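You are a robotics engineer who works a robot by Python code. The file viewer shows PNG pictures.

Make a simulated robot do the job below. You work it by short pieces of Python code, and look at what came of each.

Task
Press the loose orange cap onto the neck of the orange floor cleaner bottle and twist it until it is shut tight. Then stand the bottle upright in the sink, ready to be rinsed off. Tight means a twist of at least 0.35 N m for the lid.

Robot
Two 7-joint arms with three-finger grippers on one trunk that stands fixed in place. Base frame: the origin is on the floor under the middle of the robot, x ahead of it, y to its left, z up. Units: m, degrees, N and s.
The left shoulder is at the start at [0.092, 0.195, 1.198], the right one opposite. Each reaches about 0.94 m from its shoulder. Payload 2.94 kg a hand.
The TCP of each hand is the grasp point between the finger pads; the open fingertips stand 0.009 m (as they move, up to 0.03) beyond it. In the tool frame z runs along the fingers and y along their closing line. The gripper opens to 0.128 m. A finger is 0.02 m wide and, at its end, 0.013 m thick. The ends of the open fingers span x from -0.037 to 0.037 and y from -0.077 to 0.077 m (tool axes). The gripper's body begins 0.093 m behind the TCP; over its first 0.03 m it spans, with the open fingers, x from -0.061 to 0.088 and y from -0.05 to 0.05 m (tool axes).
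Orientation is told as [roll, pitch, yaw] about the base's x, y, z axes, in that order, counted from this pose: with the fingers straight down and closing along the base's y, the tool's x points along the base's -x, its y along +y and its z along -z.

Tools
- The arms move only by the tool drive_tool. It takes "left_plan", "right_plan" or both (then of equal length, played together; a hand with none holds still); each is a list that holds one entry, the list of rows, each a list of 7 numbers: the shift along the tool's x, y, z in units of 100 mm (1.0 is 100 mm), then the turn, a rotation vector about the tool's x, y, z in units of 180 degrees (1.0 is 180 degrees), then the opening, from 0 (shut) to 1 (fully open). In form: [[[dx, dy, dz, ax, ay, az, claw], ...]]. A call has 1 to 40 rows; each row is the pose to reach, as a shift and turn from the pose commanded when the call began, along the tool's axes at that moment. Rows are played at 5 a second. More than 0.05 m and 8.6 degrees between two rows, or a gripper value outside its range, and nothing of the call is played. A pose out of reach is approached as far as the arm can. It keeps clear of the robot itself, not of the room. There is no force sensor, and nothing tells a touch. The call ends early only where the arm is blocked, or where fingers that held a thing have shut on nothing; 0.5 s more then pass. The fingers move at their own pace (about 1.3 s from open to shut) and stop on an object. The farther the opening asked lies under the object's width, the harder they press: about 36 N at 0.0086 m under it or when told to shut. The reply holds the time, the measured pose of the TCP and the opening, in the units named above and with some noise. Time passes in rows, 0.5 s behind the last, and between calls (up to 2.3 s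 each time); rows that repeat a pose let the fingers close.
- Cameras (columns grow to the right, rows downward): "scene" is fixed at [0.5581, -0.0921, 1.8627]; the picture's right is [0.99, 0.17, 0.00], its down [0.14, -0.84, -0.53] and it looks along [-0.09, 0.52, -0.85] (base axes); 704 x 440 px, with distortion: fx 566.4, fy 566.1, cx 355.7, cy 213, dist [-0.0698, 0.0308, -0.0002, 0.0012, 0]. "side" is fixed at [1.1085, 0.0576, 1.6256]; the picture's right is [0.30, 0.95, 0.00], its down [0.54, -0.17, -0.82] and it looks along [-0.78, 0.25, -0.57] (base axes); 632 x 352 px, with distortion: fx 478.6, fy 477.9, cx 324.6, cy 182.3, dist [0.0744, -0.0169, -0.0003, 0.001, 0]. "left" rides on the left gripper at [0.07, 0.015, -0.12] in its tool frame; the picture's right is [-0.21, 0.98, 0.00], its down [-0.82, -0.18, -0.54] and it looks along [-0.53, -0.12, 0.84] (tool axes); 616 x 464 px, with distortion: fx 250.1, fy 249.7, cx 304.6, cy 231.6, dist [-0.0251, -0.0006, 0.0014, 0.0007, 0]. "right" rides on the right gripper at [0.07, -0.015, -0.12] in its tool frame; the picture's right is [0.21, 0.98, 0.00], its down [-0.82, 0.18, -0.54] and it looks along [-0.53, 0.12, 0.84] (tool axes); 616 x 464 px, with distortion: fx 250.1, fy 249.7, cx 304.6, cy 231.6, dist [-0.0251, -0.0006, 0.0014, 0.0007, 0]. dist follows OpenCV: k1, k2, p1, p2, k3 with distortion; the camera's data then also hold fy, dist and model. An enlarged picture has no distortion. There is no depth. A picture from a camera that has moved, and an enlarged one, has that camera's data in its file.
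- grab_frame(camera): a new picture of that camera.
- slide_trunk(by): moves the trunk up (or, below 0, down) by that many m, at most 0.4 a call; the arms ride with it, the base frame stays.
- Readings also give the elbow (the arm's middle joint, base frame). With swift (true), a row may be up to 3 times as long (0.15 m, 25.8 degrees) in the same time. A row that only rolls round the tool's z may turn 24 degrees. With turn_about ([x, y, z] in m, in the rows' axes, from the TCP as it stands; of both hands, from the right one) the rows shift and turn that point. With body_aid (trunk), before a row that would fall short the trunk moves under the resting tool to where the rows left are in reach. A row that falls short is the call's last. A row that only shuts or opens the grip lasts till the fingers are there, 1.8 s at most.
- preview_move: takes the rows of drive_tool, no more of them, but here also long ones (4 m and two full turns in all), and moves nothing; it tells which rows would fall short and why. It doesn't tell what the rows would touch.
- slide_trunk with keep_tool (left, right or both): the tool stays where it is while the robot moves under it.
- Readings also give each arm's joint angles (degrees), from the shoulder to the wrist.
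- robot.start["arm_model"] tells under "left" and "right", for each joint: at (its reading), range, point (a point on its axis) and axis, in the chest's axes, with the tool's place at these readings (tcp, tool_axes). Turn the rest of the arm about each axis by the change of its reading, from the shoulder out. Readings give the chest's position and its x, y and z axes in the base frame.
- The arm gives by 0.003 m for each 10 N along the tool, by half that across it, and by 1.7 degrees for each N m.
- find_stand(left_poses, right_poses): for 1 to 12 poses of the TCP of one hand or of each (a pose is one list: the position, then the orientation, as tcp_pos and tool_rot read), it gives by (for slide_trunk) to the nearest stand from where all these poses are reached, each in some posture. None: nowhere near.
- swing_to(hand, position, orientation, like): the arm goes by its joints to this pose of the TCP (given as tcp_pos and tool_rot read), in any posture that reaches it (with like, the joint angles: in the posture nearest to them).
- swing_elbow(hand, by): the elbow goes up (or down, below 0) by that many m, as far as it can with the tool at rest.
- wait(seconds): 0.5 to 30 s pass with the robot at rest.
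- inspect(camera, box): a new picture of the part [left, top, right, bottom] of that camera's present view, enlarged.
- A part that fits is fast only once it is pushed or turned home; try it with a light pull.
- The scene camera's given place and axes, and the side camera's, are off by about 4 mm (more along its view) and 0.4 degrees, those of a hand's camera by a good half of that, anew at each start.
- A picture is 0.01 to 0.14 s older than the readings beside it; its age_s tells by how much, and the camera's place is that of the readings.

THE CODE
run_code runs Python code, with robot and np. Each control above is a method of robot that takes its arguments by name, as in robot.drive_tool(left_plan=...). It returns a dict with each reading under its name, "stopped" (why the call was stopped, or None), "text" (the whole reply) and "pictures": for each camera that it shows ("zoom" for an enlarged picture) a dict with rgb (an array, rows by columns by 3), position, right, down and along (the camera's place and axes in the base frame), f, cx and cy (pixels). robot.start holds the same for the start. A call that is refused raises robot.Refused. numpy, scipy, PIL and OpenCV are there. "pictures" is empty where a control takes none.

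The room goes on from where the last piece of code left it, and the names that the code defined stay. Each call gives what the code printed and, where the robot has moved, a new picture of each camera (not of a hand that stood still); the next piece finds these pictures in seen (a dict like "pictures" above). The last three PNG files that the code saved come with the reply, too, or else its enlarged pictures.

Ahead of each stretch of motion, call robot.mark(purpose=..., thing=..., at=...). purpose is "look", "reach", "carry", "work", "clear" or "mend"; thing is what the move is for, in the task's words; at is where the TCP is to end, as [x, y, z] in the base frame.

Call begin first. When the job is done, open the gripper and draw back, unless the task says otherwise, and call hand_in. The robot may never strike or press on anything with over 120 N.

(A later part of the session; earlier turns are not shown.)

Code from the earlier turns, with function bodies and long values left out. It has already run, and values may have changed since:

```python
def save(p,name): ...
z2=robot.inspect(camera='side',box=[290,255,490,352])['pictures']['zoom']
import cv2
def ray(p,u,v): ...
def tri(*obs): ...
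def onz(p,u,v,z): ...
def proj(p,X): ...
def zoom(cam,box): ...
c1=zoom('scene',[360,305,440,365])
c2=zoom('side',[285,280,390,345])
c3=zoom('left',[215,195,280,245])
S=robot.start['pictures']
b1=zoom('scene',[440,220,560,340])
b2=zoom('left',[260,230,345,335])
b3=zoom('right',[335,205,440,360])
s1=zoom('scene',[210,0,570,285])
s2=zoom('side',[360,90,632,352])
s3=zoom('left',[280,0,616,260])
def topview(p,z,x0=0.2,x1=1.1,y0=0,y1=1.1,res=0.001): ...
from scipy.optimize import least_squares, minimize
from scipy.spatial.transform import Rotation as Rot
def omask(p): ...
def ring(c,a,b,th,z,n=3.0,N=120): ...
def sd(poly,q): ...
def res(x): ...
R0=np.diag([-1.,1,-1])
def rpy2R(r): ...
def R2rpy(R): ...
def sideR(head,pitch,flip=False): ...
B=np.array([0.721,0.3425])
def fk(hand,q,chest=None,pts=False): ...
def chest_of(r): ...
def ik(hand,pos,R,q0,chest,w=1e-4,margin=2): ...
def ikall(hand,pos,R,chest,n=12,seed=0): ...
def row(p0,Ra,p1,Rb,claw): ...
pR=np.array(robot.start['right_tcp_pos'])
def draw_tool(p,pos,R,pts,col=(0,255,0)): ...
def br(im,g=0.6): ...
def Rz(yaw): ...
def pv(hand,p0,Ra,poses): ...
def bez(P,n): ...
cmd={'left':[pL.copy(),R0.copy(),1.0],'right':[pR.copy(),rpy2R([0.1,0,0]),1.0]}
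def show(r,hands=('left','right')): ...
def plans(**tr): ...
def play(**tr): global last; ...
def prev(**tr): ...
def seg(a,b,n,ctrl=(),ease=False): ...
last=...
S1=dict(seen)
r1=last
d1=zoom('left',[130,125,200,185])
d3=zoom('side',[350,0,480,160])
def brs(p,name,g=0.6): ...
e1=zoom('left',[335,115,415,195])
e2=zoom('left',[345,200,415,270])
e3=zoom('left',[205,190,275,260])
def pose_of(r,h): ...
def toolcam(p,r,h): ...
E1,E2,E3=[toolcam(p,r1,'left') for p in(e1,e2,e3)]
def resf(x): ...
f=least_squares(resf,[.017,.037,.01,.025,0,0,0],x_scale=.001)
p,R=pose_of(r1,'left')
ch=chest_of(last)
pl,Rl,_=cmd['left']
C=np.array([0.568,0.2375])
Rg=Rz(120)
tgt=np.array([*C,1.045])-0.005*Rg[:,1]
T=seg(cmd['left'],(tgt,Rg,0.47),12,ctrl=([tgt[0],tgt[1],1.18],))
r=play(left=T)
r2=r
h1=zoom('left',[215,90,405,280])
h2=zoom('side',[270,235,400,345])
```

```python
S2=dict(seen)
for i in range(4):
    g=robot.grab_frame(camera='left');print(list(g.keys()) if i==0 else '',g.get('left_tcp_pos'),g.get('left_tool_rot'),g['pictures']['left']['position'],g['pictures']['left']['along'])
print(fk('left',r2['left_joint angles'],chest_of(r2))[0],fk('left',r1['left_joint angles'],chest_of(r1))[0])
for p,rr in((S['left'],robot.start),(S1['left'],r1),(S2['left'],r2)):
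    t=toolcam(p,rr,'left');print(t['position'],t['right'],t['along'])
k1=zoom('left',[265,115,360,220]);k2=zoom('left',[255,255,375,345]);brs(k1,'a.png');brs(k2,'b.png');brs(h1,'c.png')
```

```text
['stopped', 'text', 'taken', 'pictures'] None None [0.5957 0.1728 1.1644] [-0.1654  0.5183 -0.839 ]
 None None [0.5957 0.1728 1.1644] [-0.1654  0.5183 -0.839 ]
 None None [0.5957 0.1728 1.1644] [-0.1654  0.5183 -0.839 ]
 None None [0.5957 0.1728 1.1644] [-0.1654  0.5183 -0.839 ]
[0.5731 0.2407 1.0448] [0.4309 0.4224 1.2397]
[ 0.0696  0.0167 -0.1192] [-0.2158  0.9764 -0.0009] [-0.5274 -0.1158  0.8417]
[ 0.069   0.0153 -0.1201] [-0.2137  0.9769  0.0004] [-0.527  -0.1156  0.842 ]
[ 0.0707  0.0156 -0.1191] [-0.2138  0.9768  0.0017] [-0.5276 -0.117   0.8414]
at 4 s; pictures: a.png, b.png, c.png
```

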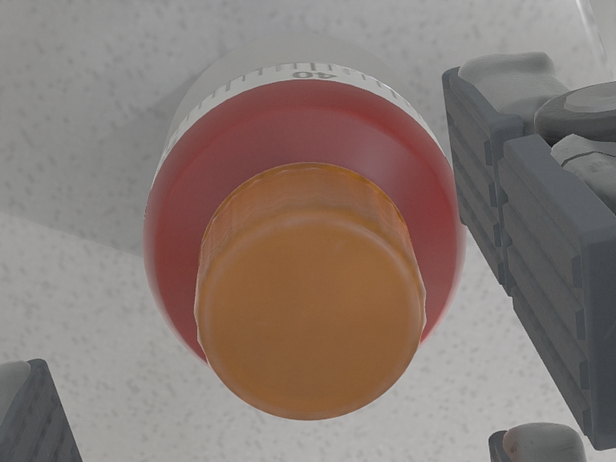

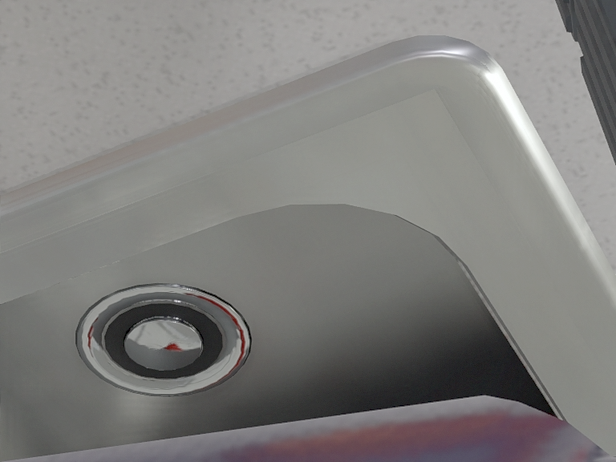

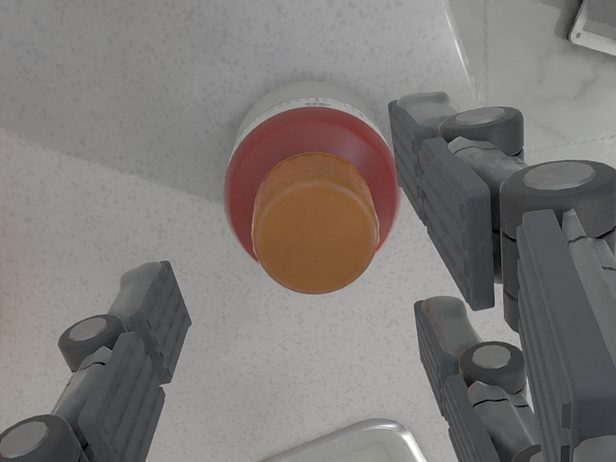

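```python
camoff=np.array([0.0698,0.0155,-0.1196])
_r=np.array([-0.2144,0.9767,0.0]);_a=np.array([-0.5273,-0.1158,0.8417]);_r/=np.linalg.norm(_r);_a-=_r*(_a@_r);_a/=np.linalg.norm(_a)
Rmount=np.stack([_r,np.cross(_a,_r),_a],1)
def camR(p):
    U,_,V=np.linalg.svd(np.stack([p['right'],p['down'],p['along']],1));return U@V
def tcp_from_cam(p,hand='left'):
    M=np.diag([1,-1,1.]) if hand=='right' else np.eye(3)
    Rm=M@Rmount@np.diag([-1,1,1.]) if hand=='right' else Rmount
    R=camR(p)@Rm.T;return p['position']-R@(M@camoff),R
def corr(p,e):
    Rc=camR(p);q=dict(p);q['position']=p['position']+Rc@e[:3];Rn=Rc@cv2.Rodrigues(np.array(e[3:],float))[0]
    q['right'],q['down'],q['along']=Rn.T;return q
def capcontour(p,seed):
    hsv=cv2.cvtColor(cv2.GaussianBlur(p['rgb'],(3,3),0),cv2.COLOR_RGB2HSV)
    m=((hsv[...,0]>5)&(hsv[...,0]<22)&(hsv[...,1]>95)).astype(np.uint8)
    m=cv2.morphologyEx(m,cv2.MORPH_OPEN,np.ones((5,5),np.uint8))
    n,l=cv2.connectedComponents(m);m=(l==l[seed[1],seed[0]]).astype(np.uint8)
    c=max(cv2.findContours(m,cv2.RETR_EXTERNAL,cv2.CHAIN_APPROX_NONE)[0],key=len)[:,0].astype(float);return c
ang=np.linspace(0,2*np.pi,24,endpoint=False);DIR=np.stack([np.cos(ang),np.sin(ang)],1)
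def sup(uv): return (uv@DIR.T).max(0)
capobs=[('scene',c1,(334,161)),('side',c2,(273,85)),('left',c3,(262,313)),('left',d1,(213,292)),('left',k1,(311,314)),('right',b3,(262,109))]
capsup=[sup(capcontour(p,s))+0.5 for _,p,s in capobs]
def capmodel(c,r,zb,zt): return np.vstack([ring(c,r,r,0,zb,2),ring(c,r,r,0,zt-.0025,2),ring(c,r-.0007,r-.0007,0,zt-.0007,2),ring(c,r-.0025,r-.0025,0,zt,2)])
P1=tcp_from_cam(e1);P2=tcp_from_cam(h1)
ptobs={'neck':[('scene',b1,(414,77)),('left',b2,(307,400)),('right',b3,(365,408)),('side',z2,(471,118))],
       'drain':[('scene',s1,(333,269)),('side',s2,(434,274)),('left',s3,(250,219)),('left',k2,(163,340))]}
def ba(x,ret=False):
    E={'left':x[0:6],'right':x[6:12],'scene':x[12:18],'side':x[18:24]}
    cx,cy,r_,zb,zt=x[24:29];PT={'neck':x[29:32],'drain':x[32:35]};xi,xo,w,zt1,L,zt2=x[35:41]
    out=[x[0:3]/.0023,x[3:6]/.004,x[6:9]/.0023,x[9:12]/.004,x[12:15]/[.004,.004,.007],x[15:18]/.007,x[18:21]/[.004,.004,.007],x[21:24]/.007]
    M=capmodel((cx,cy),r_,zb,zt)
    for (k,p,_),s in zip(capobs,capsup): out.append((sup(proj(corr(p,E[k]),M))-s)/2.5)
    for n_,O in ptobs.items():
        for k,p,uv in O: out.append((proj(corr(p,E[k]),PT[n_])[0]-uv)/1.0)
    h=0.0353
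    O=[(e1,(172,88),(xo,h,zt1)),(e1,(195,290),(xi,h,zt1)),(e1,(248,155),(xo,h,zt1-L)),(e1,(263,382),(xi,h,zt1-L)),
       (e2,(182,92),(-xi,h,zt1)),(e2,(200,252),(-xo,h,zt1)),(e2,(260,240),(-xi,h,zt1-L)),(e2,(268,405),(-xo,h,zt1-L)),
       (e3,(343,58),(w,-h,zt1)),(e3,(410,230),(-w,-h,zt1)),(e3,(265,208),(w,-h,zt1-L)),(e3,(343,395),(-w,-h,zt1-L))]
    for p,uv,X in O: out.append((proj(corr(p,E['left']),P1[0]+P1[1]@X)[0]-uv)/6)
    h=.0307
    O=[((388,103),(xo,h,zt2)),((398,182),(xi,h,zt2)),((414,303),(-xi,h,zt2)),((421,360),(-xo,h,zt2)),((169,261),(w,-h,zt2)),((192,323),(-w,-h,zt2)),((171,381),(-w,-h,zt2-L))]
    for uv,X in O: out.append((proj(corr(h1,E['left']),P2[0]+P2[1]@X)[0]-uv)/2.5)
    O=[((215,181),(xo,h,zt2)),((241,161),(xi,h,zt2)),((285,126),(-xi,h,zt2)),((308,108),(-xo,h,zt2))]
    for uv,X in O: out.append((proj(corr(h2,E['side']),P2[0]+P2[1]@X)[0]-uv)/1.5)
    return out if ret else np.concatenate(out)
x0=np.r_[np.zeros(24),.568,.2375,.0195,.968,.992,.721,.3425,1.14,.467,.728,.728,.0168,.036,.0098,.022,.027,.024]
f=least_squares(ba,x0,x_scale=.001);X=f.x
cov=np.linalg.inv(f.jac.T@f.jac);sg=np.sqrt(np.diag(cov))
print(X[:24].reshape(4,6));print('cap',X[24:29],sg[24:29]);print('neck',X[29:32],sg[29:32]);print('drain',X[32:35],sg[32:35]);print('fing',X[35:],sg[35:])
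print([round(float(np.sqrt((o**2).mean())),1) for o in ba(X,True)])
EC={'left':X[0:6],'right':X[6:12],'scene':X[12:18],'side':X[18:24]}
print('tcp',P2[0],R2rpy(P2[1]),'cap top in tool',P2[1].T@(np.array([X[24],X[25],X[28]])-P2[0]))
print(P1[0],R2rpy(P1[1]),tcp_from_cam(S['left'])[0],tcp_from_cam(S['right'],'right')[0],R2rpy(tcp_from_cam(S['right'],'right')[1]))
```

```text
[[ 0.0001  0.0018  0.0002 -0.0063  0.0041  0.0093]
 [-0.0013  0.0009  0.0018  0.0002 -0.003   0.0039]
 [-0.0017  0.0014  0.0011  0.0059 -0.0014 -0.0001]
 [-0.0043 -0.003   0.0017  0.0013  0.0061 -0.0068]]
cap [0.5663 0.241  0.0195 0.9738 0.998 ] [0.0002 0.0002 0.0001 0.0019 0.0019]
neck [0.7188 0.3426 1.1458] [0.0007 0.0005 0.0018]
drain [0.4701 0.7264 0.7416] [0.0007 0.0018 0.0025]
fing [0.0169 0.0361 0.0097 0.022  0.0276 0.0239] [0.0003 0.0003 0.0002 0.0019 0.0006 0.0019]
[0.4, 1.7, 0.6, 0.7, 0.3, 0.5, 0.8, 0.8, 0.2, 0.3, 0.4, 0.5, 0.4, 0.2, 0.1, 0.6, 0.6, 0.4, 0.5, 0.4, 0.8, 0.0, 0.3, 0.9, 1.8, 1.0, 0.6, 1.0, 1.2, 1.2, 0.7, 0.6, 1.0, 1.4, 0.4, 0.3, 0.5, 0.7, 0.1, 0.2, 1.4, 0.4, 0.6, 0.7, 0.7]
tcp [0.5739 0.2415 1.0452] [  0.0945  -0.3144 119.8336] cap top in tool [-0.0031  0.0068  0.0472]
[0.432  0.4221 1.2395] [ 0.0856 -0.0693 38.1415] [0.3734 0.4226 1.3476] [0.3371 0.0301 1.3596] [ 0.1682 -0.0384 -0.1458]
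at 4 s; pictures: none, as the robot has not moved
```

```python
cmd['left'][0]=P2[0].copy()
cmd['right']=[tcp_from_cam(S['right'],'right')[0],R0.copy(),1.0]
N=X[29:32].copy();capz=X[27:29].copy()
g=P2[0]+Rg@np.array([-0.0031,0.0018,0.0403])
T=seg(cmd['left'],(g,Rg,0.046/.128),4,ctrl=([g[0],g[1],1.03],))+[(g,Rg,0.036/.128),(g,Rg,0.030/.128),(g,Rg,0.0255/.128)]
robot.mark(purpose='reach',thing='loose orange cap',at=g.tolist())
r=play(left=T);show(r,['left']);r3=r
h1=zoom('left',[215,90,405,280]);h2=zoom('side',[285,255,385,345]);brs(h1,'a.png');brs(h2,'b.png')
```

```text
t 6.7 stopped None
  left [0.5692, 0.2442, 1.005] [-0.4, 0.0, 119.9] 0.0288 [-28.6, 144.5, 44.9, 97.5, 121.4, -62.5, 156.6] | cmd [0.5708, 0.2433, 1.0049] [0.0, 0.0, 120.0]
at 7 s; pictures: scene, left, side, a.png, b.png
```

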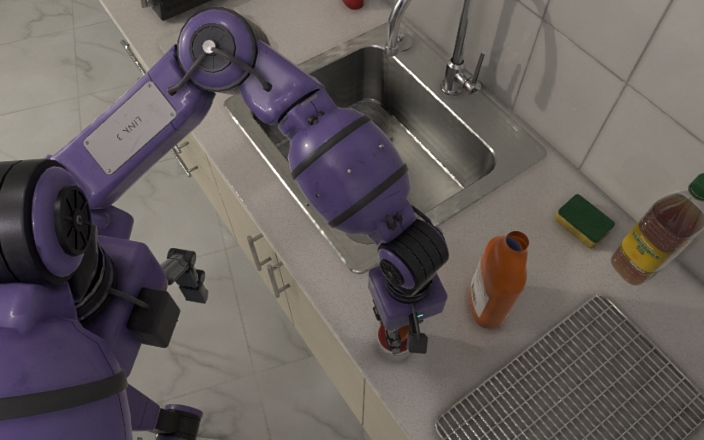

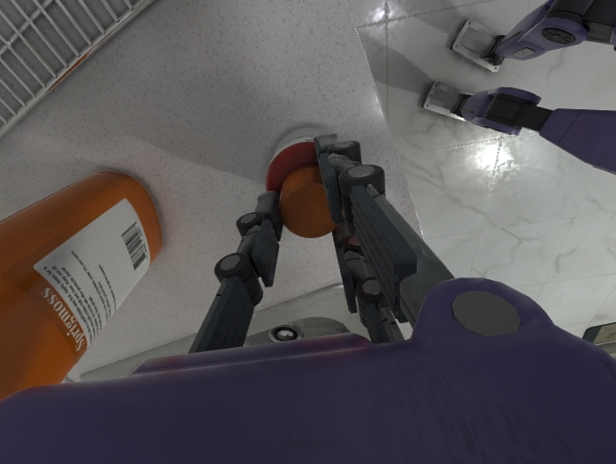

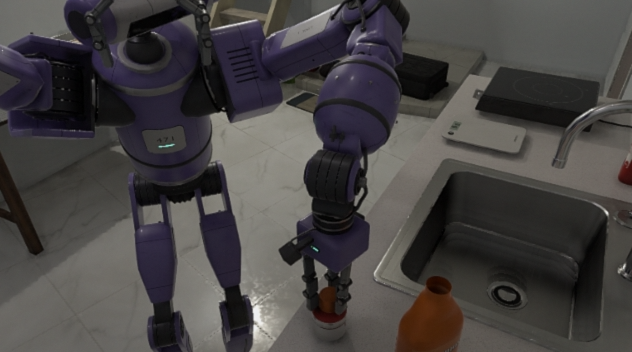

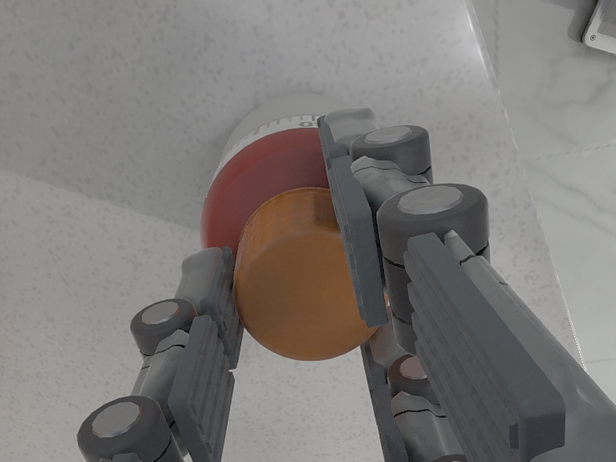

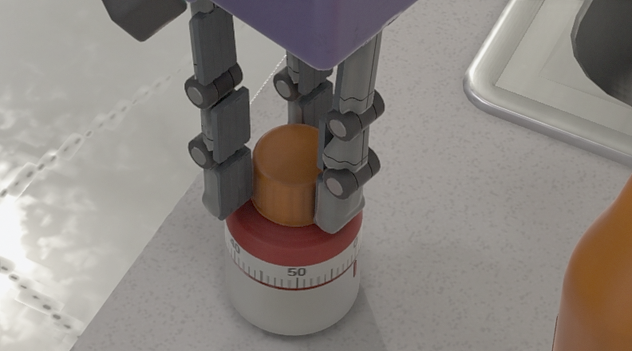

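```python
GC=0.0255/.128
Bz=1.018
RB=sideR(11.5,12)
gB=np.array([N[0],N[1],Bz])-0.006*RB[:,2]
pre=gB-0.085*RB[:,2]
def paths(W,yaw):
    hov=np.array([*W,1.215])-0.005*Rz(yaw)[:,1]
    a=cmd['left'];up=(a[0]+[0,0,0.03],a[1],GC)
    TL=seg(a,up,2)+seg(up,(hov,Rz(yaw),GC),10,ctrl=(up[0]+[0,0,0.17],))
    TR=seg(cmd['right'],(pre,RB,1.0),23,ctrl=([0.42,0.12,1.2],pre-0.10*RB[:,2]+[0,-0.02,0.02]))
    TL+= [TL[-1]]*(len(TR)-len(TL))
    return TL,TR
TL,TR=paths((.64,.375),180)
print(prev(left=TL,right=TR))
for W in ((.64,.375),(.65,.37),(.65,.36),(.64,.36)):
  for hd in (18,24,30,36):
    Rw=sideR(hd,12);gw=np.array([*W,Bz])-0.006*Rw[:,2]
    TL,TR=paths(W,180)
    TR2=TR+[(gB,RB,1),(gw,Rw,.7),(gw,Rw,.7),(gw,Rw,.7),(gw,Rw,.7),(gw,Rw,.7),(gw-0.06*Rw[:,2],Rw,1),(gw-0.15*Rw[:,2]+[0.02,-.05,0.03],Rw,1)]
    lo=np.array([*W,1.155])
    TL2=TL+[TL[-1]]*2+[(lo,Rz(180),GC),(lo,Rz(70),.4),(lo,Rz(-30),.4),(lo,Rz(-135),.4)];TL2+=[TL2[-1]]*2
    print(W,hd,prev(left=TL2,right=TR2)[:170])
```

```text
left hand would fall short: row 8, 9, 10, 11, 12, 13, 14, 15, 16, 17, 18, 19, 20, 21, 22, 23 (row 8: joint 2, 7 at its end (1 is at the shoulder); short by 0.02 m and 6.0 degrees; another posture of the arm reaches the last pose; with body_aid the robot looks for a place from which the rows are in reach)
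(0.64, 0.375) 18 left hand would fall short: row 8, 9, 10, 11, 12, 13, 14, 15, 16, 17, 18, 19, 20, 21, 22, 23, 24, 25, 26, 27, 29, 30, 31 (row 8: joint 2, 7 at its end (1 is at the should
(0.64, 0.375) 24 left hand would fall short: row 8, 9, 10, 11, 12, 13, 14, 15, 16, 17, 18, 19, 20, 21, 22, 23, 24, 25, 26, 27, 29, 30, 31 (row 8: joint 2, 7 at its end (1 is at the should
(0.64, 0.375) 30 left hand would fall short: row 8, 9, 10, 11, 12, 13, 14, 15, 16, 17, 18, 19, 20, 21, 22, 23, 24, 25, 26, 27, 29, 30, 31 (row 8: joint 2, 7 at its end (1 is at the should
(0.64, 0.375) 36 left hand would fall short: row 8, 9, 10, 11, 12, 13, 14, 15, 16, 17, 18, 19, 20, 21, 22, 23, 24, 25, 26, 27, 29, 30, 31 (row 8: joint 2, 7 at its end (1 is at the should
(0.65, 0.37) 18 left hand would fall short: row 8, 9, 10, 11, 12, 13, 14, 15, 16, 17, 18, 19, 20, 21, 22, 23, 24, 25, 26, 27, 29, 30, 31 (row 8: joint 2, 7 at its end (1 is at the should
(0.65, 0.37) 24 left hand would fall short: row 8, 9, 10, 11, 12, 13, 14, 15, 16, 17, 18, 19, 20, 21, 22, 23, 24, 25, 26, 27, 29, 30, 31 (row 8: joint 2, 7 at its end (1 is at the should
(0.65, 0.37) 30 left hand would fall short: row 8, 9, 10, 11, 12, 13, 14, 15, 16, 17, 18, 19, 20, 21, 22, 23, 24, 25, 26, 27, 29, 30, 31 (row 8: joint 2, 7 at its end (1 is at the should
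(0.65, 0.37) 36 left hand would fall short: row 8, 9, 10, 11, 12, 13, 14, 15, 16, 17, 18, 19, 20, 21, 22, 23, 24, 25, 26, 27, 29, 30, 31 (row 8: joint 2, 7 at its end (1 is at the should
(0.65, 0.36) 18 left hand would fall short: row 8, 9, 10, 11, 12, 13, 14, 15, 16, 17, 18, 19, 20, 21, 22, 23, 24, 25, 26, 27, 29, 30, 31 (row 8: joint 2, 7 at its end (1 is at the should
(0.65, 0.36) 24 left hand would fall short: row 8, 9, 10, 11, 12, 13, 14, 15, 16, 17, 18, 19, 20, 21, 22, 23, 24, 25, 26, 27, 29, 30, 31 (row 8: joint 2, 7 at its end (1 is at the should
(0.65, 0.36) 30 left hand would fall short: row 8, 9, 10, 11, 12, 13, 14, 15, 16, 17, 18, 19, 20, 21, 22, 23, 24, 25, 26, 27, 29, 30, 31 (row 8: joint 2, 7 at its end (1 is at the should
(0.65, 0.36) 36 left hand would fall short: row 8, 9, 10, 11, 12, 13, 14, 15, 16, 17, 18, 19, 20, 21, 22, 23, 24, 25, 26, 27, 29, 30, 31 (row 8: joint 2, 7 at its end (1 is at the should
(0.64, 0.36) 18 left hand would fall short: row 8, 9, 10, 11, 12, 13, 14, 15, 16, 17, 18, 19, 20, 21, 22, 23, 24, 25, 26, 27, 29, 30, 31 (row 8: joint 2, 7 at its end (1 is at the should
(0.64, 0.36) 24 left hand would fall short: row 8, 9, 10, 11, 12, 13, 14, 15, 16, 17, 18, 19, 20, 21, 22, 23, 24, 25, 26, 27, 29, 30, 31 (row 8: joint 2, 7 at its end (1 is at the should
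(0.64, 0.36) 30 left hand would fall short: row 8, 9, 10, 11, 12, 13, 14, 15, 16, 17, 18, 19, 20, 21, 22, 23, 24, 25, 26, 27, 29, 30, 31 (row 8: joint 2, 7 at its end (1 is at the should
(0.64, 0.36) 36 left hand would fall short: row 8, 9, 10, 11, 12, 13, 14, 15, 16, 17, 18, 19, 20, 21, 22, 23, 24, 25, 26, 27, 29, 30, 31 (row 8: joint 2, 7 at its end (1 is at the should
at 7 s; pictures: scene, side
```

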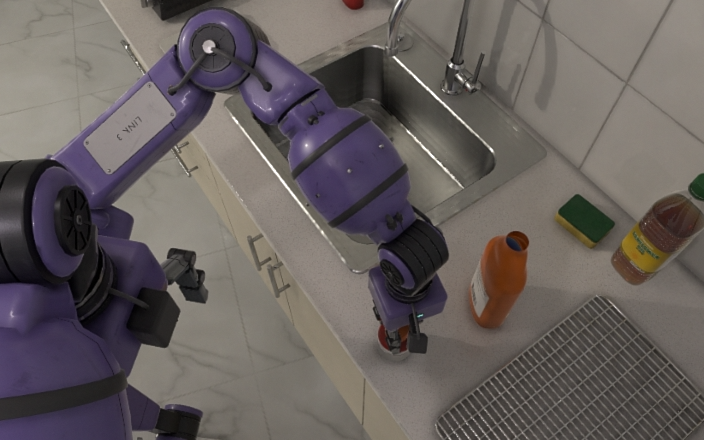

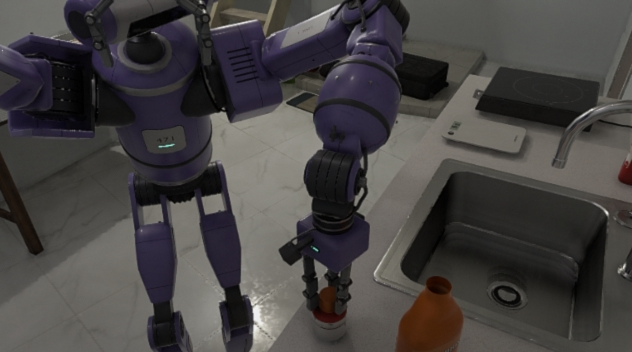

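```python
TL,TR=paths((.64,.375),155)
print(prev(left=TL,right=TR))
for W in ((.64,.375),(.65,.37),(.63,.36),(.64,.36)):
  for hd in (18,24,30,36):
    Rw=sideR(hd,12);gw=np.array([*W,Bz])-0.006*Rw[:,2]
    TL,TR=paths(W,155)
    TR2=TR+[(gB,RB,1),(gw,Rw,.7),(gw,Rw,.7),(gw,Rw,.7),(gw,Rw,.7),(gw,Rw,.7),(gw-0.06*Rw[:,2],Rw,1),(gw-0.15*Rw[:,2]+[0.02,-.05,0.03],Rw,1)]
    lo=np.array([*W,1.155])
    TL2=TL+[TL[-1]]*2+[(lo,Rz(155),GC),(lo,Rz(70),.4),(lo,Rz(20),.4),(lo,Rz(-50),.4)];TL2+=[TL2[-1]]*2
    print(W,hd,prev(left=TL2,right=TR2)[:170])
```

```text
every row is in reach
(0.64, 0.375) 18 every row is in reach
(0.64, 0.375) 24 every row is in reach
(0.64, 0.375) 30 right hand would fall short: row 30, 31 (row 30: the arm would meet the robot's body; short by 0.007 m and 0.0 degrees; another posture of the arm reaches the last pose; 
(0.64, 0.375) 36 right hand would fall short: row 25, 26, 27, 28, 29, 30, 31 (row 25: the arm would meet the robot's body; short by 0.009 m and 3.0 degrees; another posture of the arm rea
(0.65, 0.37) 18 every row is in reach
(0.65, 0.37) 24 every row is in reach
(0.65, 0.37) 30 right hand would fall short: row 30, 31 (row 30: the arm would meet the robot's body; short by 0.03 m and 0.0 degrees; another posture of the arm reaches the last pose; w
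(0.65, 0.37) 36 right hand would fall short: row 25, 26, 27, 28, 29, 30, 31 (row 25: the arm would meet the robot's body; short by 0.009 m and 3.0 degrees; another posture of the arm rea
(0.63, 0.36) 18 every row is in reach
(0.63, 0.36) 24 every row is in reach
(0.63, 0.36) 30 right hand would fall short: row 30, 31 (row 30: the arm would meet the robot's body; short by 0.054 m and 0.0 degrees; another posture of the arm reaches the last pose; 
(0.63, 0.36) 36 right hand would fall short: row 25, 26, 27, 28, 29, 30, 31 (row 25: the arm would meet the robot's body; short by 0.008 m and 2.0 degrees; another posture of the arm rea
(0.64, 0.36) 18 every row is in reach
(0.64, 0.36) 24 every row is in reach
(0.64, 0.36) 30 right hand would fall short: row 30, 31 (row 30: the arm would meet the robot's body; short by 0.056 m and 0.0 degrees; another posture of the arm reaches the last pose; 
(0.64, 0.36) 36 right hand would fall short: row 25, 26, 27, 28, 29, 30, 31 (row 25: the arm would meet the robot's body; short by 0.008 m and 3.0 degrees; another posture of the arm rea
at 7 s; pictures: scene, side
```

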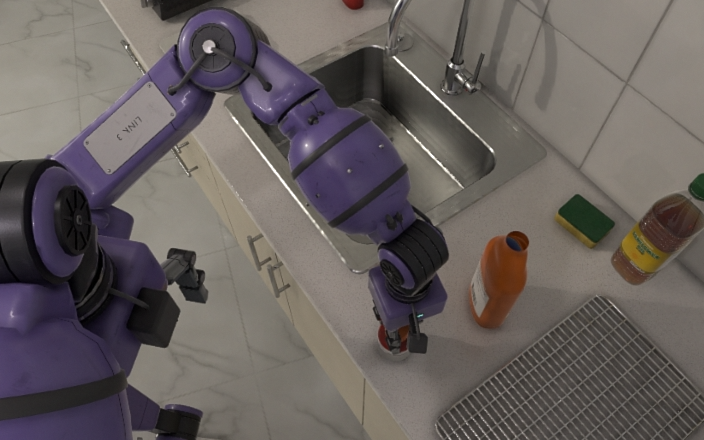

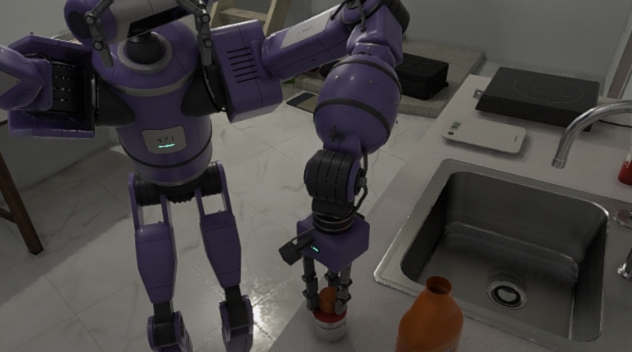

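```python
W=np.array([.636,.37])
TL,TR=paths(W,155)
hp=np.array([[x,y,z] for x in(-.04,0,.04) for y in(-.09,-.064,.064,.09) for z in(.009,-.03,-.06)]+[[x,y,z] for x in(-.061,.05) for y in(-.05,0,.05) for z in(-.093,-.12,-.16)]+[[.09,0,-.12]]+[[x,y,-.24] for x in(-.06,0,.06) for y in (-.06,0,.06)])
def timer_clear(T):
    o=[]
    for p,R,_ in T:
        Q=p+hp@R.T;d=np.maximum(np.linalg.norm(Q[:,:2]-[.566,.241],axis=1)-.031,0);o.append(np.hypot(d,np.maximum(Q[:,2]-.974,0)).min())
    return np.round(o,3)
tc=timer_clear(TR);print(tc);assert tc.min()>0.02
t=prev(left=TL,right=TR);print(t);assert t.startswith('every')
robot.mark(purpose='carry',thing='orange cap to the floor cleaner bottle',at=TL[-1][0].tolist())
r=play(left=TL,right=TR);show(r);r4=r;print(r['right_elbow'],r['left_elbow'])
```

```text
[0.402 0.381 0.36  0.34  0.32  0.299 0.279 0.256 0.227 0.199 0.172 0.145 0.121 0.099 0.081 0.068 0.061 0.062 0.069 0.059 0.048 0.034 0.023]
every row is in reach
clock: 8.4
left_tcp_pos: [0.5699, 0.2447, 1.0204]
left_tool_rot: [-0.2, -0.1, 119.8]
left_opening: 0.0288
left_joint angles: [-26.9, 144.1, 44.9, 97.2, 122.2, -64.4, 156.2]
left_elbow: [0.3025, 0.4043, 1.3898]
right_tcp_pos: [0.3496, 0.0412, 1.3408]
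right_tool_rot: [4.5, 0.7, -6.3]
right_opening: 0.1279
right_joint angles: [161.7, 57.0, -76.6, 104.7, -40.1, 96.6, -84.1]
right_elbow: [0.3256, -0.3003, 1.4875]
left joints allow a turn about the tool's z of: [330.0, -10.0]
right joints allow a turn about the tool's z of: [260.0, -10.0]
trunk travel left (down, up): [-0.416, 0.131]
chest position: [0.053, 0.0007, 1.2083]
chest axes: [[0.8861, -0.0001, -0.4634], [0.0, 1.0, -0.0003], [0.4634, 0.0003, 0.8861]]
stopped in row 3 (right hand): the arm was blocked (arm near the robot's body); the commanded pose is now the measured one
t 8.4 stopped stopped in row 3 (right hand): the arm was blocked (arm near the robot's body); the commanded pose is now the measured one
  left [0.5699, 0.2447, 1.0204] [-0.2, -0.1, 119.8] 0.0288 [-26.9, 144.1, 44.9, 97.2, 122.2, -64.4, 156.2] | cmd [0.6381, 0.3745, 1.215] [0.0, 0.0, 155.0]
  right [0.3496, 0.0412, 1.3408] [4.5, 0.7, -6.3] 0.1279 [161.7, 57.0, -76.6, 104.7, -40.1, 96.6, -84.1] | cmd [0.6316, 0.3249, 1.0369] [-0.0, 78.0, -168.5]
[0.3256, -0.3003, 1.4875] [0.3025, 0.4043, 1.3898]
at 8 s; pictures: scene, right, left, side
```

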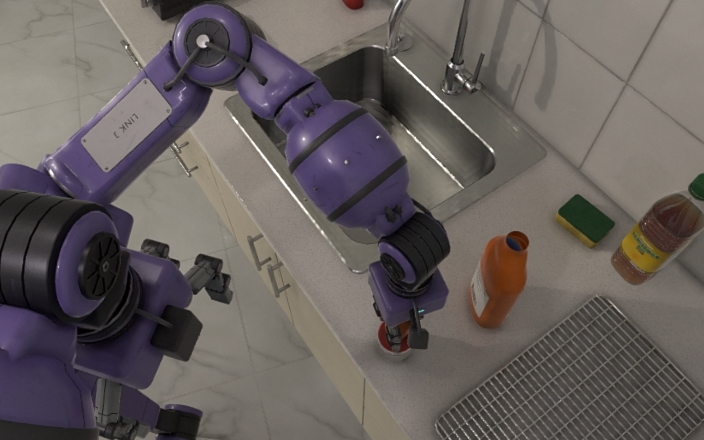

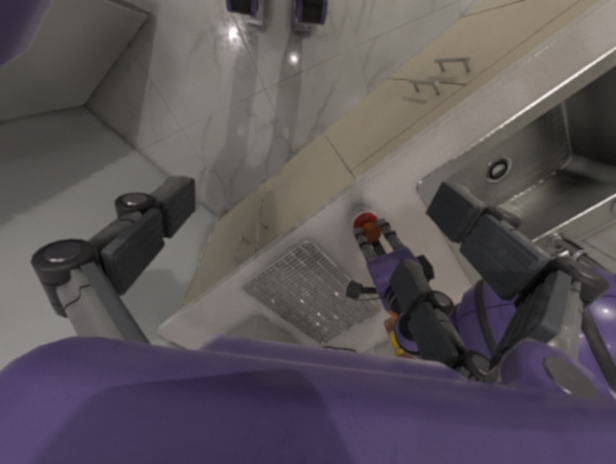

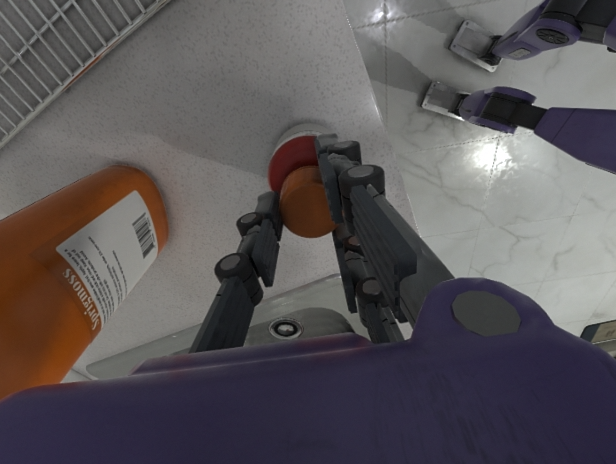

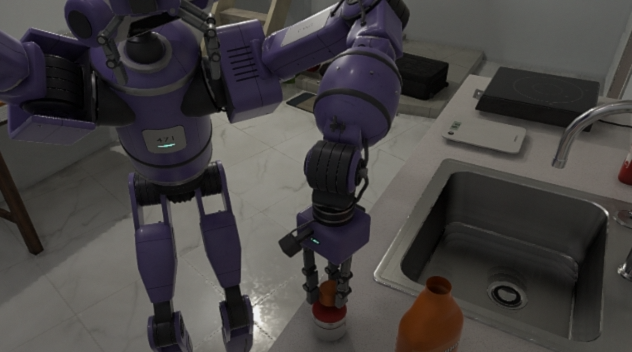

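```python
def resync(h):
    p=robot.grab_frame(camera=h)['pictures'][h];pos,R=tcp_from_cam(p,h);cmd[h][0]=pos;cmd[h][1]=R
resync('left');resync('right');show(last)
ch=chest_of(last);qR=np.array(last['right_joint angles']);qL=np.array(last['left_joint angles'])
qh,e=ik('left',TL[-1][0],TL[-1][1],qL,ch);print(qh.round(1),e,fk('left',qh,ch,True)[2][[3,5]])
for seed in ([85,-11,-46,70,-51,-56,-98],[110,0,-90,70,-20,-56,-80],[135,0,-120,70,10,-56,-70]):
    qq,e=ik('right',pre,RB,np.array(seed,float),ch);print('goal',qq.round(1),e)
    for s in np.linspace(0,1,9):
        p,R,P=fk('right',qR+(qq-qR)*s,ch,True);print(round(s,2),p.round(3),R[:,2].round(2),'wrist',P[5].round(3),'elbow',P[3].round(3))
```

```text
t 8.4 stopped stopped in row 3 (right hand): the arm was blocked (arm near the robot's body); the commanded pose is now the measured one
  left [0.5699, 0.2447, 1.0204] [-0.2, -0.1, 119.8] 0.0288 [-26.9, 144.1, 44.9, 97.2, 122.2, -64.4, 156.2] | cmd [0.5695, 0.245, 1.0198] [-0.3, -0.3, 119.8]
  right [0.3496, 0.0412, 1.3408] [4.5, 0.7, -6.3] 0.1279 [161.7, 57.0, -76.6, 104.7, -40.1, 96.6, -84.1] | cmd [0.3495, 0.0419, 1.3384] [4.5, 0.7, -6.2]
[-32.  143.9  65.6  54.6 119.5 -99.6 164.6] 1.5534143444919772e-06 [[0.3095 0.4025 1.3817]
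 [0.6382 0.3746 1.453 ]]
goal [  73.3  -13.9  -42.4   80.4  -41.1  -71.4 -124.5] 1.6408574931936563e-08
0.0 [0.349 0.043 1.34 ] [-0.    0.08 -1.  ] wrist [0.35  0.024 1.577] elbow [ 0.328 -0.301  1.488]
0.12 [0.348 0.168 1.306] [-0.2   0.39 -0.9 ] wrist [0.395 0.074 1.52 ] elbow [ 0.383 -0.255  1.446]
0.25 [0.341 0.278 1.3  ] [-0.37  0.67 -0.65] wrist [0.429 0.119 1.454] elbow [ 0.428 -0.211  1.384]
0.38 [0.351 0.364 1.319] [-0.42  0.87 -0.27] wrist [0.45  0.157 1.384] elbow [ 0.456 -0.171  1.308]
0.5 [0.394 0.418 1.342] [-0.27  0.96  0.12] wrist [0.459 0.19  1.314] elbow [ 0.463 -0.135  1.225]
0.62 [0.471 0.436 1.34 ] [0.06 0.92 0.39] wrist [0.456 0.218 1.247] elbow [ 0.449 -0.103  1.142]
0.75 [0.561 0.421 1.289] [0.49 0.76 0.43] wrist [0.445 0.241 1.186] elbow [ 0.414 -0.073  1.065]
0.88 [0.627 0.38  1.182] [0.84 0.5  0.21] wrist [0.426 0.261 1.132] elbow [ 0.363 -0.044  1.002]
1.0 [0.632 0.325 1.037] [ 0.96  0.2  -0.21] wrist [0.403 0.279 1.086] elbow [ 0.3   -0.016  0.957]
goal [ 97.    2.2 -69.1  81.3 -13.3 -85.5 -97.2] 3.227078533729346e-08
0.0 [0.349 0.043 1.34 ] [-0.    0.08 -1.  ] wrist [0.35  0.024 1.577] elbow [ 0.328 -0.301  1.488]
0.12 [0.347 0.163 1.316] [-0.2   0.41 -0.89] wrist [0.396 0.065 1.527] elbow [ 0.371 -0.264  1.458]
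0.25 [0.354 0.269 1.316] [-0.33  0.7  -0.64] wrist [0.432 0.104 1.468] elbow [ 0.408 -0.229  1.417]
0.38 [0.384 0.353 1.329] [-0.31  0.9  -0.31] wrist [0.457 0.139 1.403] elbow [ 0.437 -0.196  1.365]
0.5 [0.442 0.408 1.334] [-0.12  0.99 -0.  ] wrist [0.471 0.172 1.334] elbow [ 0.455 -0.164  1.307]
0.62 [0.519 0.43  1.31 ] [0.2  0.96 0.19] wrist [0.471 0.202 1.265] elbow [ 0.462 -0.135  1.245]
0.75 [0.592 0.42  1.248] [0.56 0.8  0.2 ] wrist [0.459 0.229 1.199] elbow [ 0.456 -0.108  1.181]
0.88 [0.637 0.382 1.15 ] [0.84 0.54 0.05] wrist [0.436 0.255 1.138] elbow [ 0.438 -0.082  1.12 ]
1.0 [0.632 0.325 1.037] [ 0.96  0.2  -0.21] wrist [0.403 0.279 1.086] elbow [ 0.408 -0.058  1.065]
goal [ 133.8    2.8 -109.    81.3   27.   -80.4  -56.4] 3.2890534306769754e-08
0.0 [0.349 0.043 1.34 ] [-0.    0.08 -1.  ] wrist [0.35  0.024 1.577] elbow [ 0.328 -0.301  1.488]
0.12 [0.334 0.156 1.316] [-0.23  0.36 -0.9 ] wrist [0.388 0.07  1.531] elbow [ 0.355 -0.261  1.477]
0.25 [0.337 0.261 1.308] [-0.34  0.62 -0.71] wrist [0.418 0.113 1.476] elbow [ 0.378 -0.222  1.46 ]
0.38 [0.371 0.349 1.301] [-0.29  0.83 -0.48] wrist [0.439 0.152 1.416] elbow [ 0.398 -0.182  1.437]
0.5 [0.432 0.413 1.279] [-0.08  0.95 -0.3 ] wrist [0.451 0.187 1.351] elbow [ 0.413 -0.143  1.409]
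0.62 [0.507 0.443 1.233] [ 0.23  0.95 -0.21] wrist [0.453 0.217 1.283] elbow [ 0.422 -0.106  1.377]
0.75 [0.576 0.435 1.168] [ 0.55  0.81 -0.2 ] wrist [0.445 0.242 1.215] elbow [ 0.425 -0.07   1.342]
0.88 [0.621 0.392 1.097] [ 0.81  0.54 -0.22] wrist [0.428 0.262 1.149] elbow [ 0.423 -0.036  1.306]
1.0 [0.632 0.325 1.037] [ 0.96  0.2  -0.21] wrist [0.403 0.279 1.086] elbow [ 0.414 -0.005  1.269]
at 8 s; pictures: none, as the robot has not moved
```

```python
for mid,hd,pt in (([.53,.15,1.14],55,20),([.55,.17,1.13],45,15),([.53,.15,1.14],45,10)):
    qq,e=ik('right',np.array(mid),sideR(hd,pt),np.array([105,55,-75,110,-20,-20,-95.]),ch);print('goal',qq.round(1),e)
    for s in np.linspace(0,1,7):
        p,R,P=fk('right',qR+(qq-qR)*s,ch,True);print(round(s,2),p.round(3),R[:,2].round(2),'cam',(p+R@[.07,-.015,-.12]).round(3),'wrist',P[5].round(3),'elbow',P[3].round(3))
    for p,R,c in seg((np.array(mid),sideR(hd,pt),1),(pre,RB,1),4)+[(gB,RB,1),(np.array([*W,Bz]),sideR(25,12),1)]:
        qq,e=ik('right',p,R,qq,ch);print('    ',qq.round(0),round(e,4))
hd_=zoom('side',[30,0,270,130]);brs(hd_,'a.png')
```

```text
goal [123.2  61.  -88.8 132.9  19.7 -40.8 -91.2] 2.005776741399827e-08
0.0 [0.349 0.043 1.34 ] [-0.    0.08 -1.  ] cam [0.278 0.026 1.459] wrist [0.35  0.024 1.577] elbow [ 0.328 -0.301  1.488]
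0.17 [0.32  0.113 1.306] [-0.27  0.38 -0.89] cam [0.283 0.059 1.429] wrist [0.384 0.023 1.517] elbow [ 0.352 -0.309  1.461]
0.33 [0.31  0.173 1.302] [-0.41  0.65 -0.64] cam [0.296 0.088 1.412] wrist [0.407 0.018 1.455] elbow [ 0.372 -0.317  1.431]
0.5 [0.338 0.215 1.306] [-0.35  0.87 -0.36] cam [0.326 0.11  1.397] wrist [0.42  0.009 1.392] elbow [ 0.388 -0.327  1.4  ]
0.67 [0.4   0.23  1.289] [-0.1   0.98 -0.18] cam [0.373 0.119 1.37 ] wrist [ 0.423 -0.003  1.331] elbow [ 0.4   -0.337  1.368]
0.83 [0.475 0.21  1.233] [ 0.24  0.95 -0.17] cam [0.425 0.113 1.32 ] wrist [ 0.417 -0.017  1.274] elbow [ 0.409 -0.349  1.335]
1.0 [0.53 0.15 1.14] [ 0.54  0.77 -0.34] cam [0.467 0.086 1.247] wrist [ 0.402 -0.033  1.221] elbow [ 0.413 -0.361  1.301]
     [124.  47. -92. 127.  13. -58. -81.] 0.0
     [125.  33. -95. 117.  12. -72. -74.] 0.0
     [125.  19. -97. 102.  14. -80. -69.] 0.0
     [124.   5. -99.  81.  17. -84. -66.] 0.0
     [120.   1. -98.  61.  14. -70. -71.] 0.0
     [ 125.    5. -104.   78.   12.  -68.  -64.] 0.0
goal [108.5  50.7 -76.  131.   12.8 -59.6 -95.1] 1.8324928775506842e-08
0.0 [0.349 0.043 1.34 ] [-0.    0.08 -1.  ] cam [0.278 0.026 1.459] wrist [0.35  0.024 1.577] elbow [ 0.328 -0.301  1.488]
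0.17 [0.32  0.134 1.305] [-0.28  0.43 -0.86] cam [0.285 0.071 1.425] wrist [0.386 0.032 1.509] elbow [ 0.363 -0.3    1.452]
0.33 [0.311 0.206 1.308] [-0.42  0.72 -0.55] cam [0.298 0.108 1.407] wrist [0.41  0.034 1.44 ] elbow [ 0.393 -0.301  1.411]
0.5 [0.346 0.253 1.319] [-0.31  0.92 -0.22] cam [0.33  0.134 1.392] wrist [0.421 0.033 1.371] elbow [ 0.416 -0.305  1.365]
0.67 [0.42  0.265 1.302] [-0.    1.   -0.01] cam [0.38  0.146 1.363] wrist [0.42  0.027 1.305] elbow [ 0.432 -0.31   1.316]
0.83 [0.501 0.238 1.236] [ 0.39  0.92 -0.04] cam [0.433 0.139 1.308] wrist [0.408 0.018 1.245] elbow [ 0.44  -0.317  1.265]
1.0 [0.55 0.17 1.13] [ 0.68  0.68 -0.26] cam [0.47  0.111 1.229] wrist [0.387 0.007 1.192] elbow [ 0.441 -0.325  1.212]
     [110.  39. -79. 123.   8. -71. -90.] 0.0
     [111.  28. -82. 113.   5. -79. -86.] 0.0
     [111.  17. -84.  99.   3. -85. -83.] 0.0
     [111.   6. -85.  82.   3. -87. -81.] 0.0
     [115.   2. -90.  61.   8. -71. -77.] 0.0
     [116.   6. -93.  78.   4. -70. -75.] 0.0
goal [104.4  53.3 -74.5 136.8   5.1 -61.8 -93.2] 2.202836149071716e-08
0.0 [0.349 0.043 1.34 ] [-0.    0.08 -1.  ] cam [0.278 0.026 1.459] wrist [0.35  0.024 1.577] elbow [ 0.328 -0.301  1.488]
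0.17 [0.323 0.131 1.299] [-0.27  0.43 -0.86] cam [0.286 0.068 1.418] wrist [0.386 0.029 1.504] elbow [ 0.364 -0.303  1.449]
0.33 [0.312 0.2   1.296] [-0.4   0.72 -0.56] cam [0.297 0.102 1.395] wrist [0.408 0.028 1.43 ] elbow [ 0.394 -0.308  1.404]
0.5 [0.341 0.243 1.306] [-0.31  0.92 -0.22] cam [0.323 0.124 1.377] wrist [0.415 0.023 1.358] elbow [ 0.416 -0.315  1.355]
0.67 [0.406 0.251 1.292] [-0.01  1.    0.01] cam [0.365 0.13  1.35 ] wrist [0.409 0.013 1.291] elbow [ 0.43  -0.324  1.303]
0.83 [0.481 0.22  1.236] [0.38 0.92 0.02] cam [0.412 0.118 1.3  ] wrist [ 0.391 -0.     1.232] elbow [ 0.435 -0.334  1.249]
1.0 [0.53 0.15 1.14] [ 0.7   0.7  -0.17] cam [0.444 0.086 1.23 ] wrist [ 0.364 -0.016  1.181] elbow [ 0.431 -0.346  1.196]
     [105.  40. -77. 128.   2. -74. -92.] 0.0
     [105.  28. -78. 116.  -1. -82. -90.] 0.0
     [106.  17. -80. 101.  -2. -86. -88.] 0.0
     [107.   5. -80.  81.  -2. -87. -85.] 0.0
     [112.   1. -85.  61.   3. -71. -81.] 0.0
     [109.   6. -85.  78.  -1. -70. -83.] 0.0
at 8 s; pictures: a.png
```

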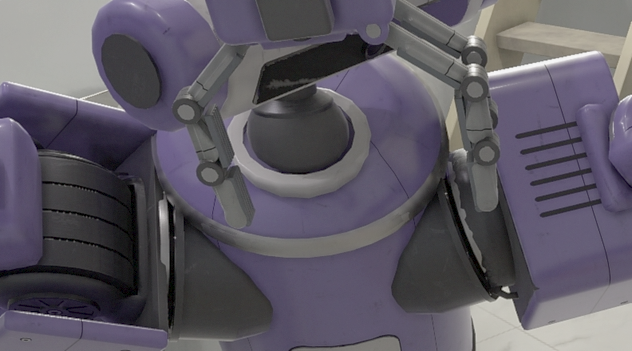

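```python
from scipy.interpolate import CubicSpline
from scipy.spatial.transform import RotationSpline
def spl(keys,maxd=0.04,maxa=7.8):
    # keys: (pos,R,claw); smooth path through them, cut into rows of even pace
    t=[0]
    for a,b in zip(keys[:-1],keys[1:]): t.append(t[-1]+max(np.linalg.norm(np.array(a[0])-b[0])/maxd,np.degrees(Rot.from_matrix(a[1].T@b[1]).magnitude())/maxa))
    cs=CubicSpline(t,np.array([k[0] for k in keys]),bc_type='natural');rs=RotationSpline(t,Rot.from_matrix([k[1] for k in keys]))
    u=np.linspace(0,t[-1],400);P=cs(u);Q=rs(u)
    d=np.maximum(np.linalg.norm(np.diff(P,axis=0),axis=1)/maxd,np.degrees((Q[:-1].inv()*Q[1:]).magnitude())/maxa);s=np.r_[0,np.cumsum(d)]
    n=int(np.ceil(s[-1]));uu=np.interp(np.linspace(0,s[-1],n+1)[1:],s,u)
    return [(cs(v),rs(v).as_matrix(),float(np.interp(v,t,[k[2] for k in keys]))) for v in uu]
def roll(R,d): return R@Rot.from_euler('z',d,degrees=True).as_matrix()
a=cmd['right']
opts={}
for name,k1_,k2_ in (('a',([.46,.04,1.26],rpy2R([12,-5,-15])),([.55,.12,1.13],roll(sideR(70,30),-10))),
                     ('b',([.46,.05,1.26],rpy2R([20,-5,-20])),([.53,.15,1.16],roll(sideR(80,15),-10))),
                     ('c',([.48,.03,1.25],rpy2R([15,-10,-20])),([.58,.08,1.13],roll(sideR(60,25),-15))),
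                     ('d',([.47,.05,1.27],rpy2R([25,0,-25])),([.52,.16,1.18],roll(sideR(85,8),0)))):
    T=spl([a,(*k1_,1),(*k2_,1),(pre-0.07*RB[:,2]+[0.01,-.05,.03],sideR(25,14),1),(pre,RB,1)]);opts[name]=T
    print(name,len(T),timer_clear(T).min())
    hov=np.array([*W,1.215])-0.005*Rz(155)[:,1]
    TL=seg((cmd['left'][0],cmd['left'][1],GC),(hov,Rz(155),GC),10,ctrl=(cmd['left'][0]+[0,0,0.18],))
    T2=T+[(pre,roll(RB,100),1)]
    print(prev(left=TL+[TL[-1]]*(len(T2)-len(TL)),right=T2))
```

```text
a 26 0.023
right hand would fall short: row 12, 14, 16, 17, 18, 19, 20, 21, 22, 23, 24, 25, 26, 27 (row 12: the arm would meet the robot's body; short by 0.009 m and 8.0 degrees; another posture of the arm reaches the last pose; with body_aid the robot looks for a place from which the rows are in reach)
b 26 0.023
right hand would fall short: row 6, 8, 9, 11, 12, 14, 15, 17, 18, 19, 20, 21, 22, 23, 24, 25, 26, 27 (row 6: the arm would meet the robot's body; short by 0.021 m and 7.0 degrees; another posture of the arm reaches the last pose; with body_aid the robot looks for a place from which the rows are in reach)
c 26 0.023
right hand would fall short: row 9, 12, 15, 16, 17, 18, 19, 20, 21, 22, 23, 24, 25, 26, 27 (row 9: the arm would meet the robot's body; short by 0.013 m and 8.0 degrees; another posture of the arm reaches the last pose; with body_aid the robot looks for a place from which the rows are in reach)
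d 27 0.023
right hand would fall short: row 6, 8, 10, 11, 13, 14, 15, 19, 20, 21, 22, 23, 24, 25, 26, 27, 28 (row 6: the arm would meet the robot's body; short by 0.01 m and 4.0 degrees; another posture of the arm reaches the last pose; with body_aid the robot looks for a place from which the rows are in reach)
at 8 s; pictures: scene, side
```

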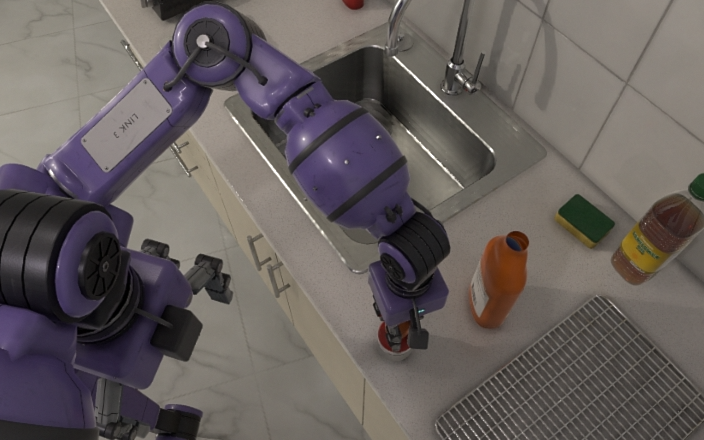

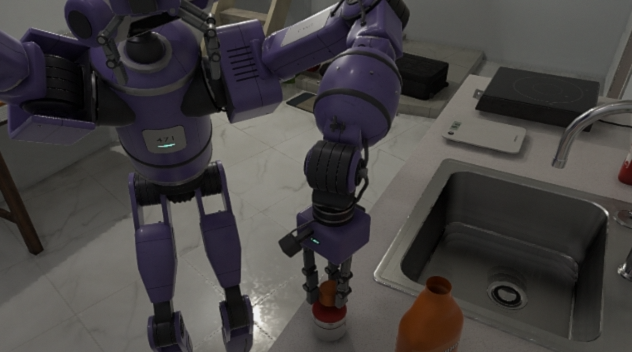

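```python
o,d=ray(hd_,297,125);nb=o+d*(0-o[1])/d[1];print('neck',nb)
o,d=ray(hd_,130,70);print('ear',[ (o+d*(x-o[0])/d[0]).round(3) for x in (.1,.15,.2)])
def pv2(T): 
    TL_=[(hov,Rz(155),GC)]*len(T)
    return prev(left=TL_,right=T)[:150]
Rc=cmd['right'][1]
for nm,T in (('fwd',[([.5,.04,1.2],R0,1)]),
  ('fwd+pitch',[([.45,.04,1.27],R0,1),([.68,.02,1.15],rpy2R([0,-50,0]),1)]),
  ('fwd+yaw',[([.45,.04,1.27],R0,1),([.5,.04,1.2],Rz(-100),1)]),
  ('b6',opts['b'][:6]),('b7',opts['b'][:7]),
  ('low',[([.45,.04,1.27],R0,1),([.48,.0,1.1],Rz(-60),1),([.53,.15,1.12],sideR(70,30),1)]),
  ('direct',[([.45,.04,1.27],R0,1),(pre,RB,1)])):
    print(nm,'|',pv2(T),'|',prev(right=T)[:120])
q=qR.copy()
for i,(p,R,c) in enumerate(opts['b'][:14]):
    q,e=ik('right',p,R,q,ch);P=fk('right',q,ch,True)[2];print(i+1,p.round(3),q.round(0),P[3].round(3),P[5].round(3))
```

```text
neck [0.0516 0.     1.2842]
ear [array([ 0.1  , -0.099,  1.35 ]), array([ 0.15 , -0.092,  1.363]), array([ 0.2  , -0.084,  1.377])]
fwd | every row is in reach | every row is in reach
fwd+pitch | every row is in reach | every row is in reach
fwd+yaw | every row is in reach | every row is in reach
b6 | right hand would fall short: row 6 (row 6: the arm would meet the robot's body; short by 0.019 m and 7.0 degrees; another posture of the arm reaches t | right hand would fall short: row 6 (row 6: the arm would meet the robot's body; short by 0.021 m and 7.0 degrees; anothe
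b7 | right hand would fall short: row 6 (row 6: the arm would meet the robot's body; short by 0.019 m and 7.0 degrees; another posture of the arm reaches t | right hand would fall short: row 6 (row 6: the arm would meet the robot's body; short by 0.021 m and 7.0 degrees; anothe
low | right hand would fall short: row 3 (row 3: the arm would meet the robot's body; short by 0.056 m and 28.0 degrees; another posture of the arm reaches  | right hand would fall short: row 3 (row 3: the arm would meet the robot's body; short by 0.055 m and 27.0 degrees; anoth
direct | right hand would fall short: row 2 (row 2: the arm would meet the robot's body; short by 0.204 m and 86.0 degrees; another posture of the arm reaches  | right hand would fall short: row 2 (row 2: the arm would meet the other arm; short by 0.263 m and 110.0 degrees; another
1 [0.382 0.043 1.316] [159.  59. -78. 108. -46.  91. -83.] [ 0.335 -0.317  1.474] [0.369 0.01  1.551]
2 [0.414 0.045 1.293] [156.  62. -80. 110. -52.  85. -81.] [ 0.34  -0.331  1.461] [ 0.387 -0.003  1.525]
3 [0.446 0.048 1.27 ] [153.  63. -81. 112. -58.  79. -78.] [ 0.346 -0.343  1.446] [ 0.404 -0.014  1.496]
4 [0.477 0.053 1.247] [149.  65. -82. 114. -63.  72. -75.] [ 0.354 -0.354  1.428] [ 0.428 -0.027  1.466]
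5 [0.502 0.06  1.228] [145.  66. -83. 113. -65.  66. -73.] [ 0.363 -0.363  1.407] [ 0.454 -0.04   1.439]
6 [0.517 0.067 1.214] [141.  66. -83. 112. -64.  61. -72.] [ 0.369 -0.37   1.391] [ 0.478 -0.051  1.417]
7 [0.527 0.074 1.204] [137.  67. -83. 110. -61.  56. -72.] [ 0.375 -0.375  1.375] [ 0.498 -0.061  1.398]
8 [0.533 0.081 1.196] [134.  67. -82. 109. -57.  52. -71.] [ 0.379 -0.379  1.36 ] [ 0.514 -0.07   1.379]
9 [0.537 0.089 1.19 ] [130.  67. -81. 108. -54.  48. -71.] [ 0.384 -0.383  1.344] [ 0.527 -0.078  1.359]
10 [0.539 0.097 1.185] [127.  67. -80. 108. -50.  45. -70.] [ 0.388 -0.387  1.328] [ 0.536 -0.085  1.339]
11 [0.539 0.105 1.181] [123.  67. -79. 108. -47.  41. -69.] [ 0.39  -0.391  1.311] [ 0.54  -0.089  1.318]
12 [0.538 0.113 1.177] [120.  67. -77. 109. -45.  36. -67.] [ 0.392 -0.395  1.296] [ 0.54  -0.092  1.297]
13 [0.537 0.122 1.173] [117.  67. -77. 111. -43.  30. -64.] [ 0.393 -0.399  1.282] [ 0.535 -0.092  1.275]
14 [0.534 0.132 1.169] [115.  67. -77. 114. -43.  23. -60.] [ 0.394 -0.401  1.272] [ 0.524 -0.09   1.254]
at 8 s; pictures: scene, side
```

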